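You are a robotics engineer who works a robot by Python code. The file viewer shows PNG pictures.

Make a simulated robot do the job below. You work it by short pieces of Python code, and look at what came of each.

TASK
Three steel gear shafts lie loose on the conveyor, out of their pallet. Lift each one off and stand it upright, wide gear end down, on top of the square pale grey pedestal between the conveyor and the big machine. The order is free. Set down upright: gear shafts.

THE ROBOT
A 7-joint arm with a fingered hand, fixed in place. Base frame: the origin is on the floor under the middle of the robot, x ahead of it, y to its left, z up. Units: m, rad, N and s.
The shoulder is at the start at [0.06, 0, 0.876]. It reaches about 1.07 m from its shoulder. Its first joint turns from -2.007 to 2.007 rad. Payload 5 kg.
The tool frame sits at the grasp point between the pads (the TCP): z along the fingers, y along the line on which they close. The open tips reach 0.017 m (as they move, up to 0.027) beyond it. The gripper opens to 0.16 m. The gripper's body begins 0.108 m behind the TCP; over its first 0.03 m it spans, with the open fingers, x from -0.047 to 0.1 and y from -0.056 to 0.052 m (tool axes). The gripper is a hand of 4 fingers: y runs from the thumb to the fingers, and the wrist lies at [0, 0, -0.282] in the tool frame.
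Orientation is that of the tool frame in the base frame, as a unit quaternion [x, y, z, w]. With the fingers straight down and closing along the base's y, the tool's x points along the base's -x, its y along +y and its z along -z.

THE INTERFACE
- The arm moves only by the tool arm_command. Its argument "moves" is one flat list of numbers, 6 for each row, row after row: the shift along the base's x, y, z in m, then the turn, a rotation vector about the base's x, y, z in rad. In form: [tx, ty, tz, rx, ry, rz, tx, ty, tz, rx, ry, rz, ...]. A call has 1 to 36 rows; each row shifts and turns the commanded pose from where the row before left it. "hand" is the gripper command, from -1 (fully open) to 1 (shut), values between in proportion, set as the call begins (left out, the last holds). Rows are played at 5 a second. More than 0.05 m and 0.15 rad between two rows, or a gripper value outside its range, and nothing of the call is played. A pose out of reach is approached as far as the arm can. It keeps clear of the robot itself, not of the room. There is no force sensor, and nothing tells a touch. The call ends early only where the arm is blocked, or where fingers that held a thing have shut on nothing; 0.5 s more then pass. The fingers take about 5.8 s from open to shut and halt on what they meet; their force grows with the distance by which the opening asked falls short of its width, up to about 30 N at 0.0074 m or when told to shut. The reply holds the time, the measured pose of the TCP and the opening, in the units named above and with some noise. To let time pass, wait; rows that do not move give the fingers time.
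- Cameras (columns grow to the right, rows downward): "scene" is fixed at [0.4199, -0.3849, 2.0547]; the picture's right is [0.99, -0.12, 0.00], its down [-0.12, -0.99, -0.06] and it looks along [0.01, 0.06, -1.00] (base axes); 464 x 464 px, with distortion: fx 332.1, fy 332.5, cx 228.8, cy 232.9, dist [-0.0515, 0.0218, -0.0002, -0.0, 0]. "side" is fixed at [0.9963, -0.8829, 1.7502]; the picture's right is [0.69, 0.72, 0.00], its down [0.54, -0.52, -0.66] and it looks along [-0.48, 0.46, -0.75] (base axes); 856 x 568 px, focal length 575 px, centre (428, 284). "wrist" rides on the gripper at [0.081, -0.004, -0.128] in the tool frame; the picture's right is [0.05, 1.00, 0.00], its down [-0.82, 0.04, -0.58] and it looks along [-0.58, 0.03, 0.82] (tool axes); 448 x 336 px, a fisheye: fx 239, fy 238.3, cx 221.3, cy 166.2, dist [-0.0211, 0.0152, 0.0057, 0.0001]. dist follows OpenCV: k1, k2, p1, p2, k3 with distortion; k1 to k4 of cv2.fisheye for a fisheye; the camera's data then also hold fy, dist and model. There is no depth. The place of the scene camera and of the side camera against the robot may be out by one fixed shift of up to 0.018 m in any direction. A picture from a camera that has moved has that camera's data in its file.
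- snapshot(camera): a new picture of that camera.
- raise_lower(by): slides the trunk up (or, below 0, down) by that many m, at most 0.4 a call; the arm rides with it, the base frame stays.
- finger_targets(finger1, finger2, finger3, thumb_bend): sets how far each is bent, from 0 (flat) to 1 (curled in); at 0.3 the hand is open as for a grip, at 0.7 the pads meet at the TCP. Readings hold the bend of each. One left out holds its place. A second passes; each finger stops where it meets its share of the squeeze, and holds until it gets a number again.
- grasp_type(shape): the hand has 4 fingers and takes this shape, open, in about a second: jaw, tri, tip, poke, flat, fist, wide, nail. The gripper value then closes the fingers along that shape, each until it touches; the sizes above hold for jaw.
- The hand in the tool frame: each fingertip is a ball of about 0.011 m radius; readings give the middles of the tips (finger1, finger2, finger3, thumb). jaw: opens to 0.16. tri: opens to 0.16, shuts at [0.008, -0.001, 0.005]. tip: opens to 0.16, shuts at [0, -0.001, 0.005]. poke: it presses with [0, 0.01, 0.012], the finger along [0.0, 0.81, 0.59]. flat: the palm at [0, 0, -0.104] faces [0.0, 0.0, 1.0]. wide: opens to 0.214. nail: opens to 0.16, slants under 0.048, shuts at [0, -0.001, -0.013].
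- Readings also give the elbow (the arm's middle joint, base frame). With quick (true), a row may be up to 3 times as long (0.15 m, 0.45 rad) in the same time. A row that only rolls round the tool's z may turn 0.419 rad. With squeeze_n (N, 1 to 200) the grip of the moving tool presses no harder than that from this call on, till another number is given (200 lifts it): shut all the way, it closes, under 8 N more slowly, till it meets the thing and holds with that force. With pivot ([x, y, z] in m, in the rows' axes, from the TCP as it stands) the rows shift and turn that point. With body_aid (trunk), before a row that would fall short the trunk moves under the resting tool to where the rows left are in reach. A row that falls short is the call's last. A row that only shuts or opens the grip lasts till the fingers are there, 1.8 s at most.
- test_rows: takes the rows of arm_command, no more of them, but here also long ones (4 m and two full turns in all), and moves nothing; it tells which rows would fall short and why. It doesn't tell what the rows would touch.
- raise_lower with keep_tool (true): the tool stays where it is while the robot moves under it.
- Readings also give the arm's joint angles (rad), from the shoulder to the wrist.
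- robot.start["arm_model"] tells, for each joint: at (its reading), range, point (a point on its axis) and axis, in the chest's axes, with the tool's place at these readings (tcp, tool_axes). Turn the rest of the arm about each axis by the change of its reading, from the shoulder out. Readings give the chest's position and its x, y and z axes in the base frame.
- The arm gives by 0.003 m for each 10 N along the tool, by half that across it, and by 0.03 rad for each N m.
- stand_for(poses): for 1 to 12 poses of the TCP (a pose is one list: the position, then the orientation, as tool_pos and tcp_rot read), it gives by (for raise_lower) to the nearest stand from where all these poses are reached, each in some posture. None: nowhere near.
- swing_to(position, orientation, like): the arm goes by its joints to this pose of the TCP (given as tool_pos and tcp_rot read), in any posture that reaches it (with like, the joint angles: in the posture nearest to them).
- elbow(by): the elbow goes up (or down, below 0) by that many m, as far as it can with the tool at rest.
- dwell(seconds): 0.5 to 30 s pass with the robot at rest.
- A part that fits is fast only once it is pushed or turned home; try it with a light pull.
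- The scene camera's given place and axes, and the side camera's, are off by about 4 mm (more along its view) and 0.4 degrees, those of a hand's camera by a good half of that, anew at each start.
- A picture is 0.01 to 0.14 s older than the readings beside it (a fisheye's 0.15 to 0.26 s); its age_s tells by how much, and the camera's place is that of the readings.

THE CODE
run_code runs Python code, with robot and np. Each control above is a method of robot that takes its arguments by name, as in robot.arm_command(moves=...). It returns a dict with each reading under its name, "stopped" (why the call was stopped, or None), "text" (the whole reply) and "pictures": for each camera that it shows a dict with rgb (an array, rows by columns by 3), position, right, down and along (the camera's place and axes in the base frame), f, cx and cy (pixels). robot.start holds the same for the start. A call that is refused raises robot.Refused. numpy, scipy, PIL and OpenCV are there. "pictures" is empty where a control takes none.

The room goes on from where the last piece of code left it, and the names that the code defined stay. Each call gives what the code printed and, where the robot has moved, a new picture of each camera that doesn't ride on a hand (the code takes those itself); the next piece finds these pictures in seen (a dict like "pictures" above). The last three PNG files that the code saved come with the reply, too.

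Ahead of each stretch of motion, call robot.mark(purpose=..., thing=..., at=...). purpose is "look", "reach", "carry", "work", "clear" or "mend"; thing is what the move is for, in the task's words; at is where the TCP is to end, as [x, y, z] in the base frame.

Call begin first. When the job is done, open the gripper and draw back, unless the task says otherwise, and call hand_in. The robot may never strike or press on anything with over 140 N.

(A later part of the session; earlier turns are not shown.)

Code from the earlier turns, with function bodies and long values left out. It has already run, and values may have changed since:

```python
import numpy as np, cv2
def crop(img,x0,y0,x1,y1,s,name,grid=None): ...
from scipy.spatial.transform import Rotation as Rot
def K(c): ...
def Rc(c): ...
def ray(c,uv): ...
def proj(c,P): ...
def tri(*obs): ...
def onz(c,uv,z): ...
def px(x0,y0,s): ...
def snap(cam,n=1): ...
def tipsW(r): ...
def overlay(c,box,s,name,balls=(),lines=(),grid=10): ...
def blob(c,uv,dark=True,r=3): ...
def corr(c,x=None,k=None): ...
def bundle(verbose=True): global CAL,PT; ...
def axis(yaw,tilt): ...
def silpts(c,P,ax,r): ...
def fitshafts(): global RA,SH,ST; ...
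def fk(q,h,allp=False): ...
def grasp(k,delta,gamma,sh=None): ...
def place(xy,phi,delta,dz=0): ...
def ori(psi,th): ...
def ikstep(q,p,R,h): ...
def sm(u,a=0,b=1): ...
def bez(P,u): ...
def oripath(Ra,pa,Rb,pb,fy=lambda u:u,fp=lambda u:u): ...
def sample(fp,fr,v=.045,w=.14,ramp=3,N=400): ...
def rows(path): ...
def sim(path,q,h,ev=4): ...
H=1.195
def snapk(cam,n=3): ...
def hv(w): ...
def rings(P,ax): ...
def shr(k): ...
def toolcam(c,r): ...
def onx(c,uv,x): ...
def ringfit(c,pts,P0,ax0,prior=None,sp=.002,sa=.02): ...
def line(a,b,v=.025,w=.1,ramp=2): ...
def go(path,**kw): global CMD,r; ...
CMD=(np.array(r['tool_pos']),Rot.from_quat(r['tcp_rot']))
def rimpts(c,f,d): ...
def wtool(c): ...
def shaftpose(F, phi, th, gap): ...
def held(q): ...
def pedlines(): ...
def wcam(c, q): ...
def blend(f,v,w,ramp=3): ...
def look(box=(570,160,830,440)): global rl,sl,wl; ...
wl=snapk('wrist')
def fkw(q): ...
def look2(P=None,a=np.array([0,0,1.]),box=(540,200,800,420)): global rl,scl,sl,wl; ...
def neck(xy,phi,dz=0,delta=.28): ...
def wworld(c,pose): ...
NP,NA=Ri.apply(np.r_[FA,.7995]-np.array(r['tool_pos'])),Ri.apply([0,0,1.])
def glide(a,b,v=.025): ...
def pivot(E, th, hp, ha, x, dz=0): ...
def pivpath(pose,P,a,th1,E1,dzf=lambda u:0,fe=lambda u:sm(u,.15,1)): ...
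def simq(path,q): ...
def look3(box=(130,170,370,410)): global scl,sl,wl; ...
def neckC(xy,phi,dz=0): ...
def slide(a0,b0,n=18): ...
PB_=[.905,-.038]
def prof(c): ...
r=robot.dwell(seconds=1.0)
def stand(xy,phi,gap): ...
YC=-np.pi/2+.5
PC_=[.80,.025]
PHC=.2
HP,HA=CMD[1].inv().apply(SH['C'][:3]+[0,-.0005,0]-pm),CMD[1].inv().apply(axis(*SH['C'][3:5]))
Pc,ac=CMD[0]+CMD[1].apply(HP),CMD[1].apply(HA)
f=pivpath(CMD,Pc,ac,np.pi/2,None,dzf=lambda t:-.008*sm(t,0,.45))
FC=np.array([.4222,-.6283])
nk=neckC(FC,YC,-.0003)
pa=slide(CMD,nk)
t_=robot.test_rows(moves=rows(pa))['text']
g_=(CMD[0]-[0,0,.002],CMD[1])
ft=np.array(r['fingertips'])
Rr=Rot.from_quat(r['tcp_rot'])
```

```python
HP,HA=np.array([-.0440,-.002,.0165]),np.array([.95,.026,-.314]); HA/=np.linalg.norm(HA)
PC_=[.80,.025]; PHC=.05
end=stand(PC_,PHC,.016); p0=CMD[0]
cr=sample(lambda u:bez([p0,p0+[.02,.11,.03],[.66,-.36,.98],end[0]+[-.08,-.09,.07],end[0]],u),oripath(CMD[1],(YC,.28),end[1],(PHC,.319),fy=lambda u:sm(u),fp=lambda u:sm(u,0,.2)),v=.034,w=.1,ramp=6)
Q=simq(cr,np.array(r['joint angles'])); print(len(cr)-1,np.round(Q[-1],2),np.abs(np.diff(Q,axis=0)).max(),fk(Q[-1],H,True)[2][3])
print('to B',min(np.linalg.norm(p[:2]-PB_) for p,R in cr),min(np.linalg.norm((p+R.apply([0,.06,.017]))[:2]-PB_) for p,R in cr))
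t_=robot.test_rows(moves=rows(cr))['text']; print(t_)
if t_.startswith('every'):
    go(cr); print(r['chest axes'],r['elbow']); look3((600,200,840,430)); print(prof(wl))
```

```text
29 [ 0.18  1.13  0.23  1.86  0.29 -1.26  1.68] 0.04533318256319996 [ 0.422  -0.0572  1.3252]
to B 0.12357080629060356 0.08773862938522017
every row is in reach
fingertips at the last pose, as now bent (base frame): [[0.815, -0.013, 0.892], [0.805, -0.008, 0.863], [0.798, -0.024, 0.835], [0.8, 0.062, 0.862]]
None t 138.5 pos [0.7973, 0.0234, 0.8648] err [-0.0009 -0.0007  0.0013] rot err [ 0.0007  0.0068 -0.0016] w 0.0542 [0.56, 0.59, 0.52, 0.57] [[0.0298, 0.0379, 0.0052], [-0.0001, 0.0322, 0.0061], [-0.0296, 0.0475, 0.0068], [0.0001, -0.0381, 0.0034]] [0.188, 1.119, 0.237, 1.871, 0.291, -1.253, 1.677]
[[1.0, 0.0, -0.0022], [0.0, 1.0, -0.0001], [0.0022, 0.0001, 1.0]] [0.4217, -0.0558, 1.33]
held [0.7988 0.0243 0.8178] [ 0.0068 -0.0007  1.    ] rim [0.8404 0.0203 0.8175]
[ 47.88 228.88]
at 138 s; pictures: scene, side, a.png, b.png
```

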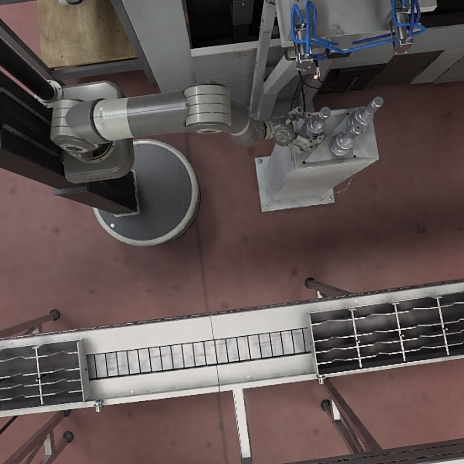

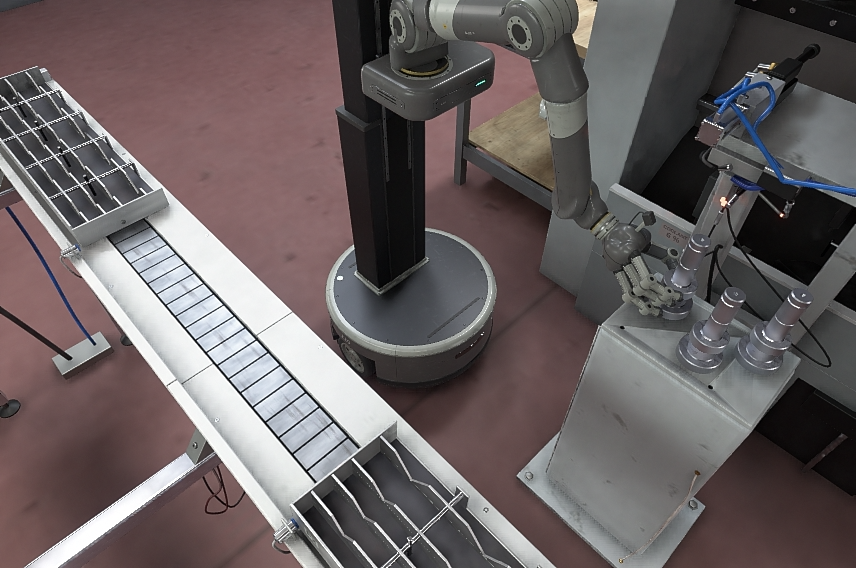

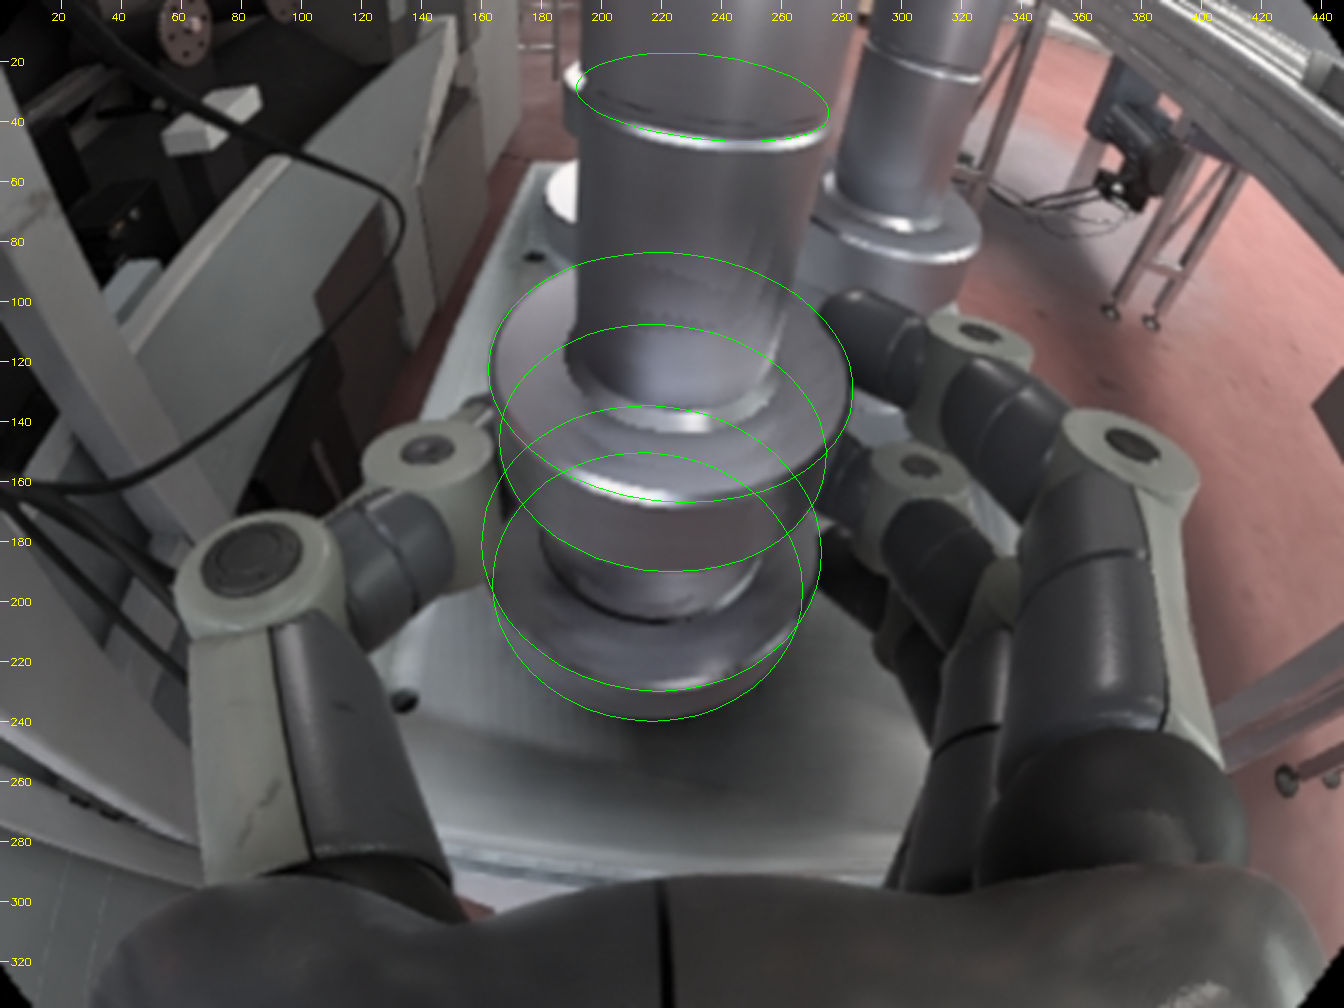

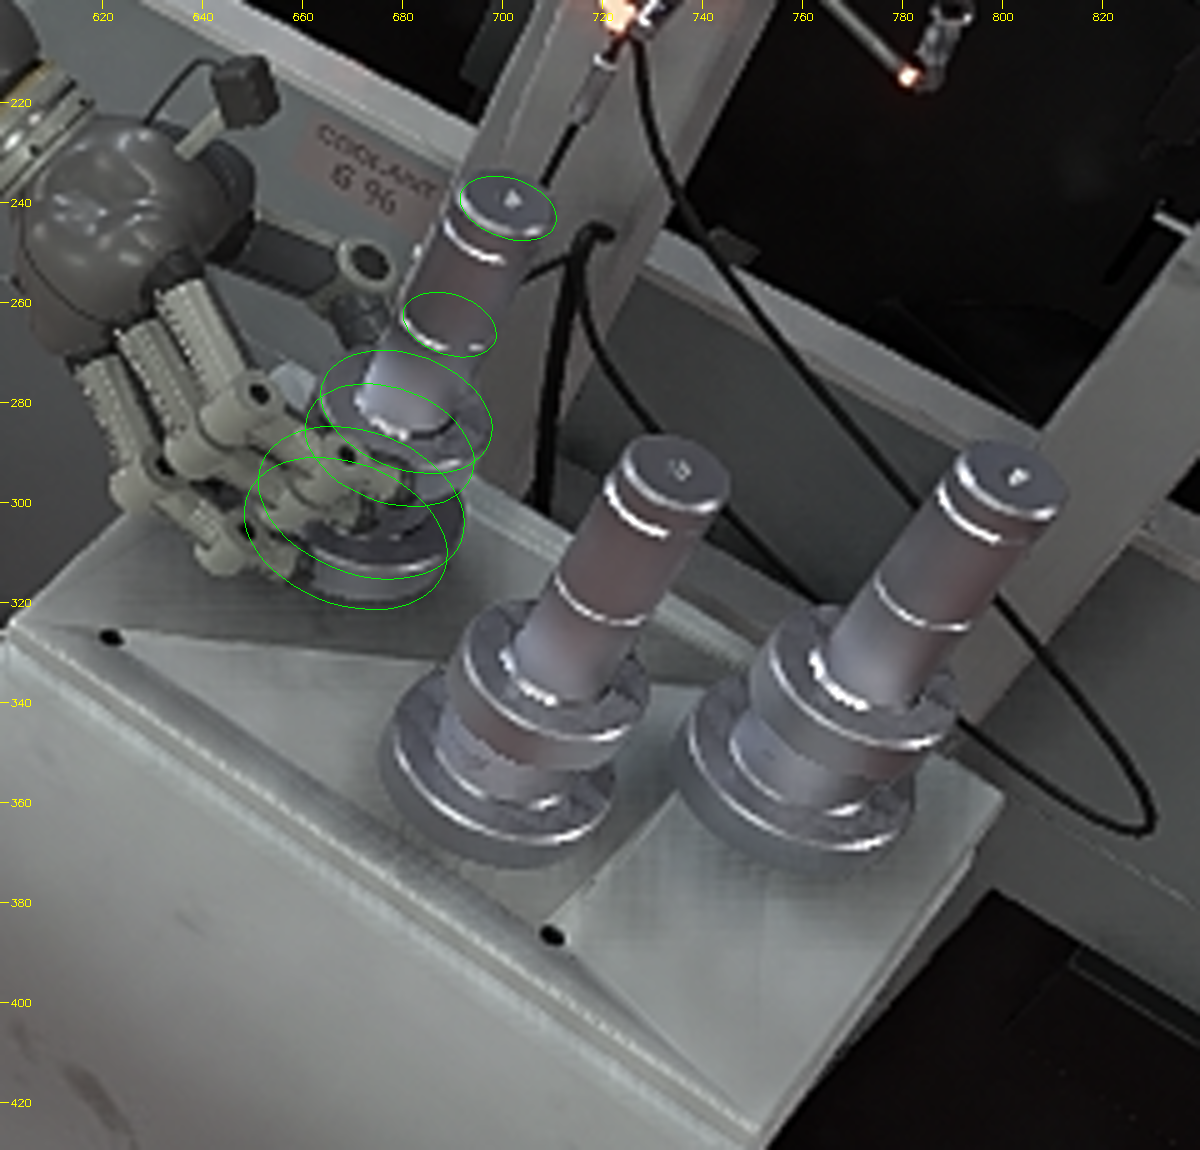

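```python
go(line(CMD,stand(PC_,PHC,-.005),v=.006,ramp=1)); print(r['chest axes'])
if r['chest axes'][2][0]<.002 or r['tool_pos'][2]-CMD[0][2]>.003:
    zt=CMD[1].apply([0,0,1]); pb=(CMD[0]-.16*zt+[0,0,.02],CMD[1])
    robot.mark(purpose='clear',thing='right gear shaft',at=pb[0].tolist())
    go([CMD]*2,hand=hv(.092))
    pa=line(CMD,pb,v=.03,ramp=3); t_=robot.test_rows(moves=rows(pa))['text']; print(t_)
    if r['grip_width']>.086 and t_.startswith('every'): go(pa,hand=-1)
look2(np.r_[PC_,.80],box=(596,200,856,440))
```

```text
None t 139.7 pos [0.7988, 0.0239, 0.8474] err [ 0.0006 -0.0002  0.0049] rot err [-0.0028  0.004   0.0033] w 0.0542 [0.56, 0.59, 0.52, 0.57] [[0.0298, 0.0379, 0.0052], [-0.0001, 0.0322, 0.0061], [-0.0296, 0.0475, 0.0068], [0.0001, -0.0381, 0.0034]] [0.188, 1.169, 0.237, 1.838, 0.291, -1.278, 1.677]
[[1.0, 0.0, -0.0019], [0.0, 1.0, -0.0001], [0.0019, 0.0001, 1.0]]
None t 142.0 pos [0.7972, 0.0232, 0.8421] err [-0.001  -0.0009 -0.0004] rot err [ 0.0008 -0.0004 -0.0015] w 0.0935 [0.47, 0.47, 0.47, 0.47] [[0.0303, 0.0564, 0.0056], [-0.0005, 0.0567, 0.0074], [-0.0298, 0.057, 0.0053], [-0.0003, -0.0593, 0.0044]] [0.19, 1.183, 0.237, 1.826, 0.284, -1.279, 1.681]
every row is in reach
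fingertips at the last pose, as now bent (base frame): [[0.664, -0.037, 0.941], [0.656, -0.039, 0.913], [0.646, -0.04, 0.884], [0.647, 0.076, 0.911]]
None t 144.2 pos [0.6461, 0.0168, 0.9126] err [-0.0003 -0.001  -0.0001] rot err [0.0017 0.0013 0.0041] w 0.16 [0.3, 0.3, 0.3, 0.28] [[0.0301, 0.0914, 0.0065], [0.0, 0.0909, 0.0052], [-0.0299, 0.0905, 0.0059], [-0.0001, -0.0926, 0.0035]] [0.307, 0.965, 0.298, 2.353, 0.405, -1.642, 1.768]
at 144 s; pictures: scene, side, a.png, b.png
```

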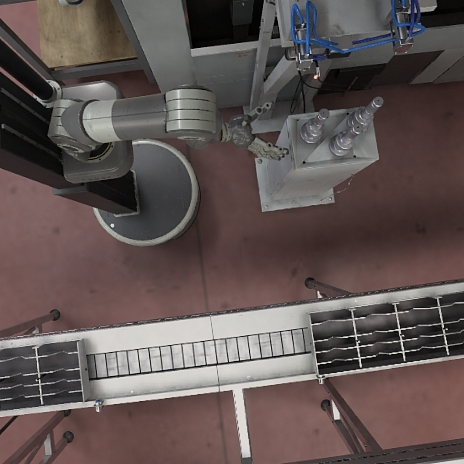

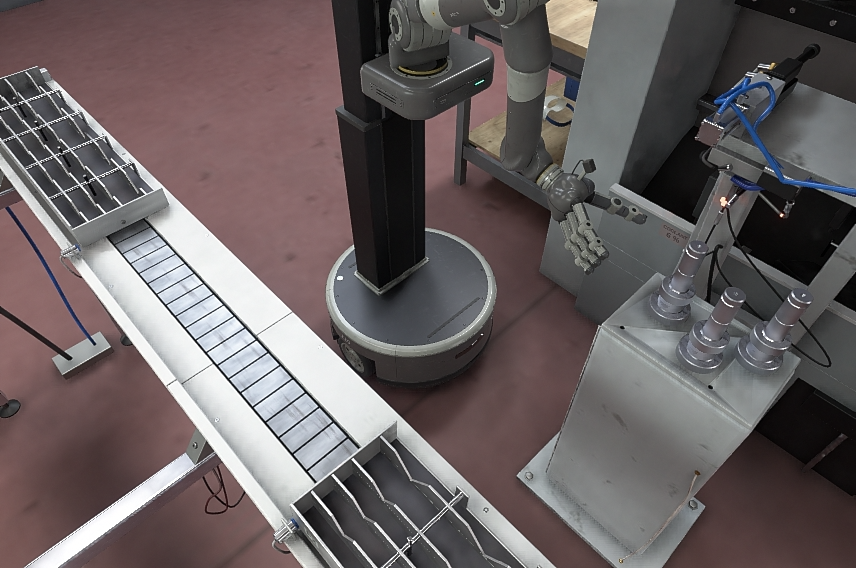

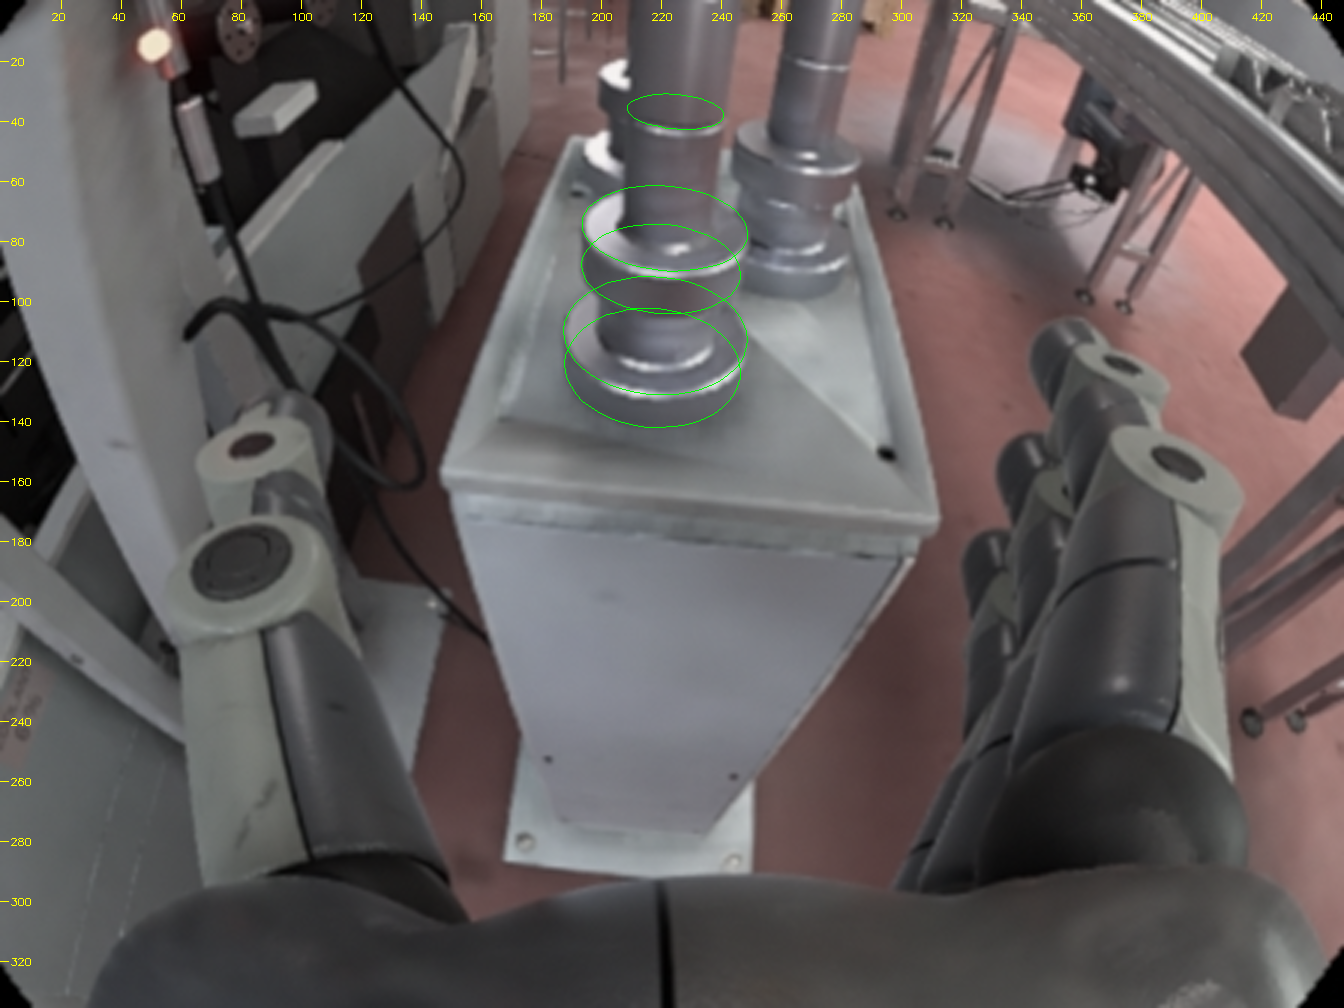

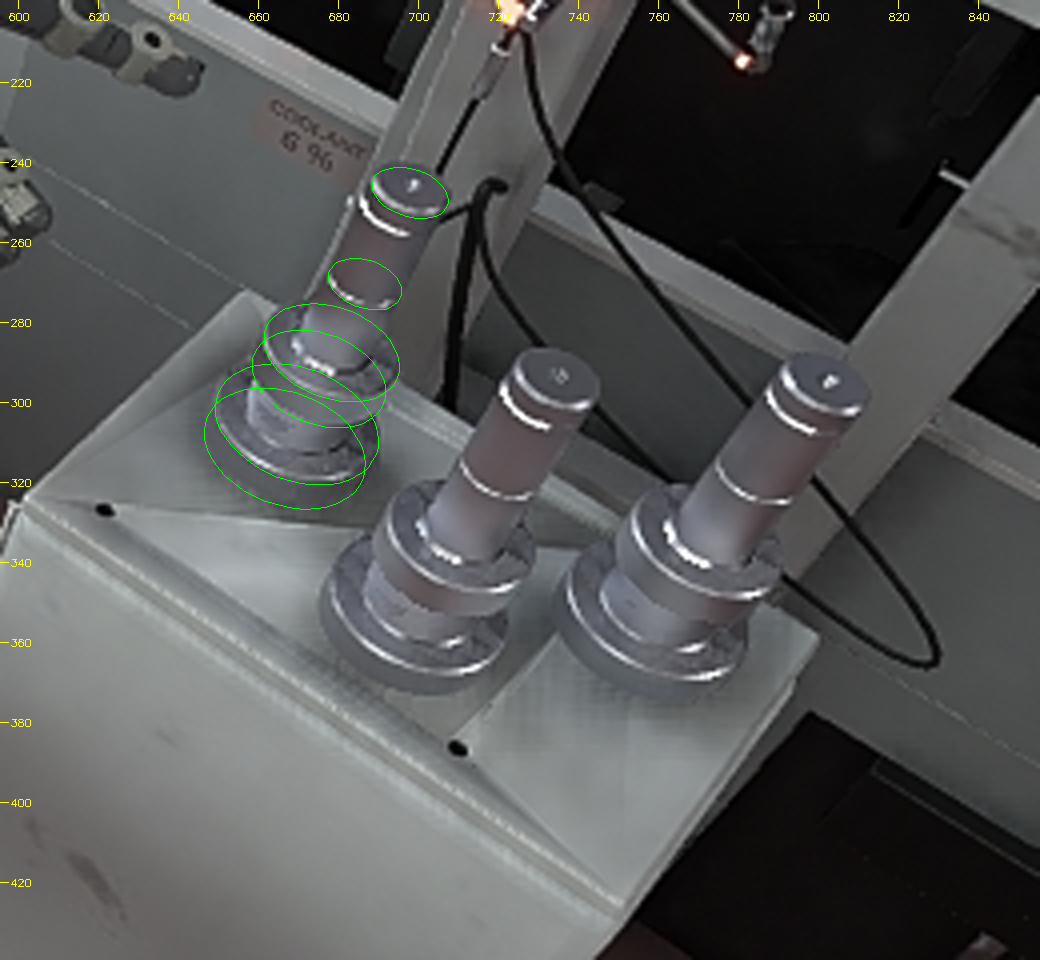

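Request:
hand_in()

```text
Handed in.
```

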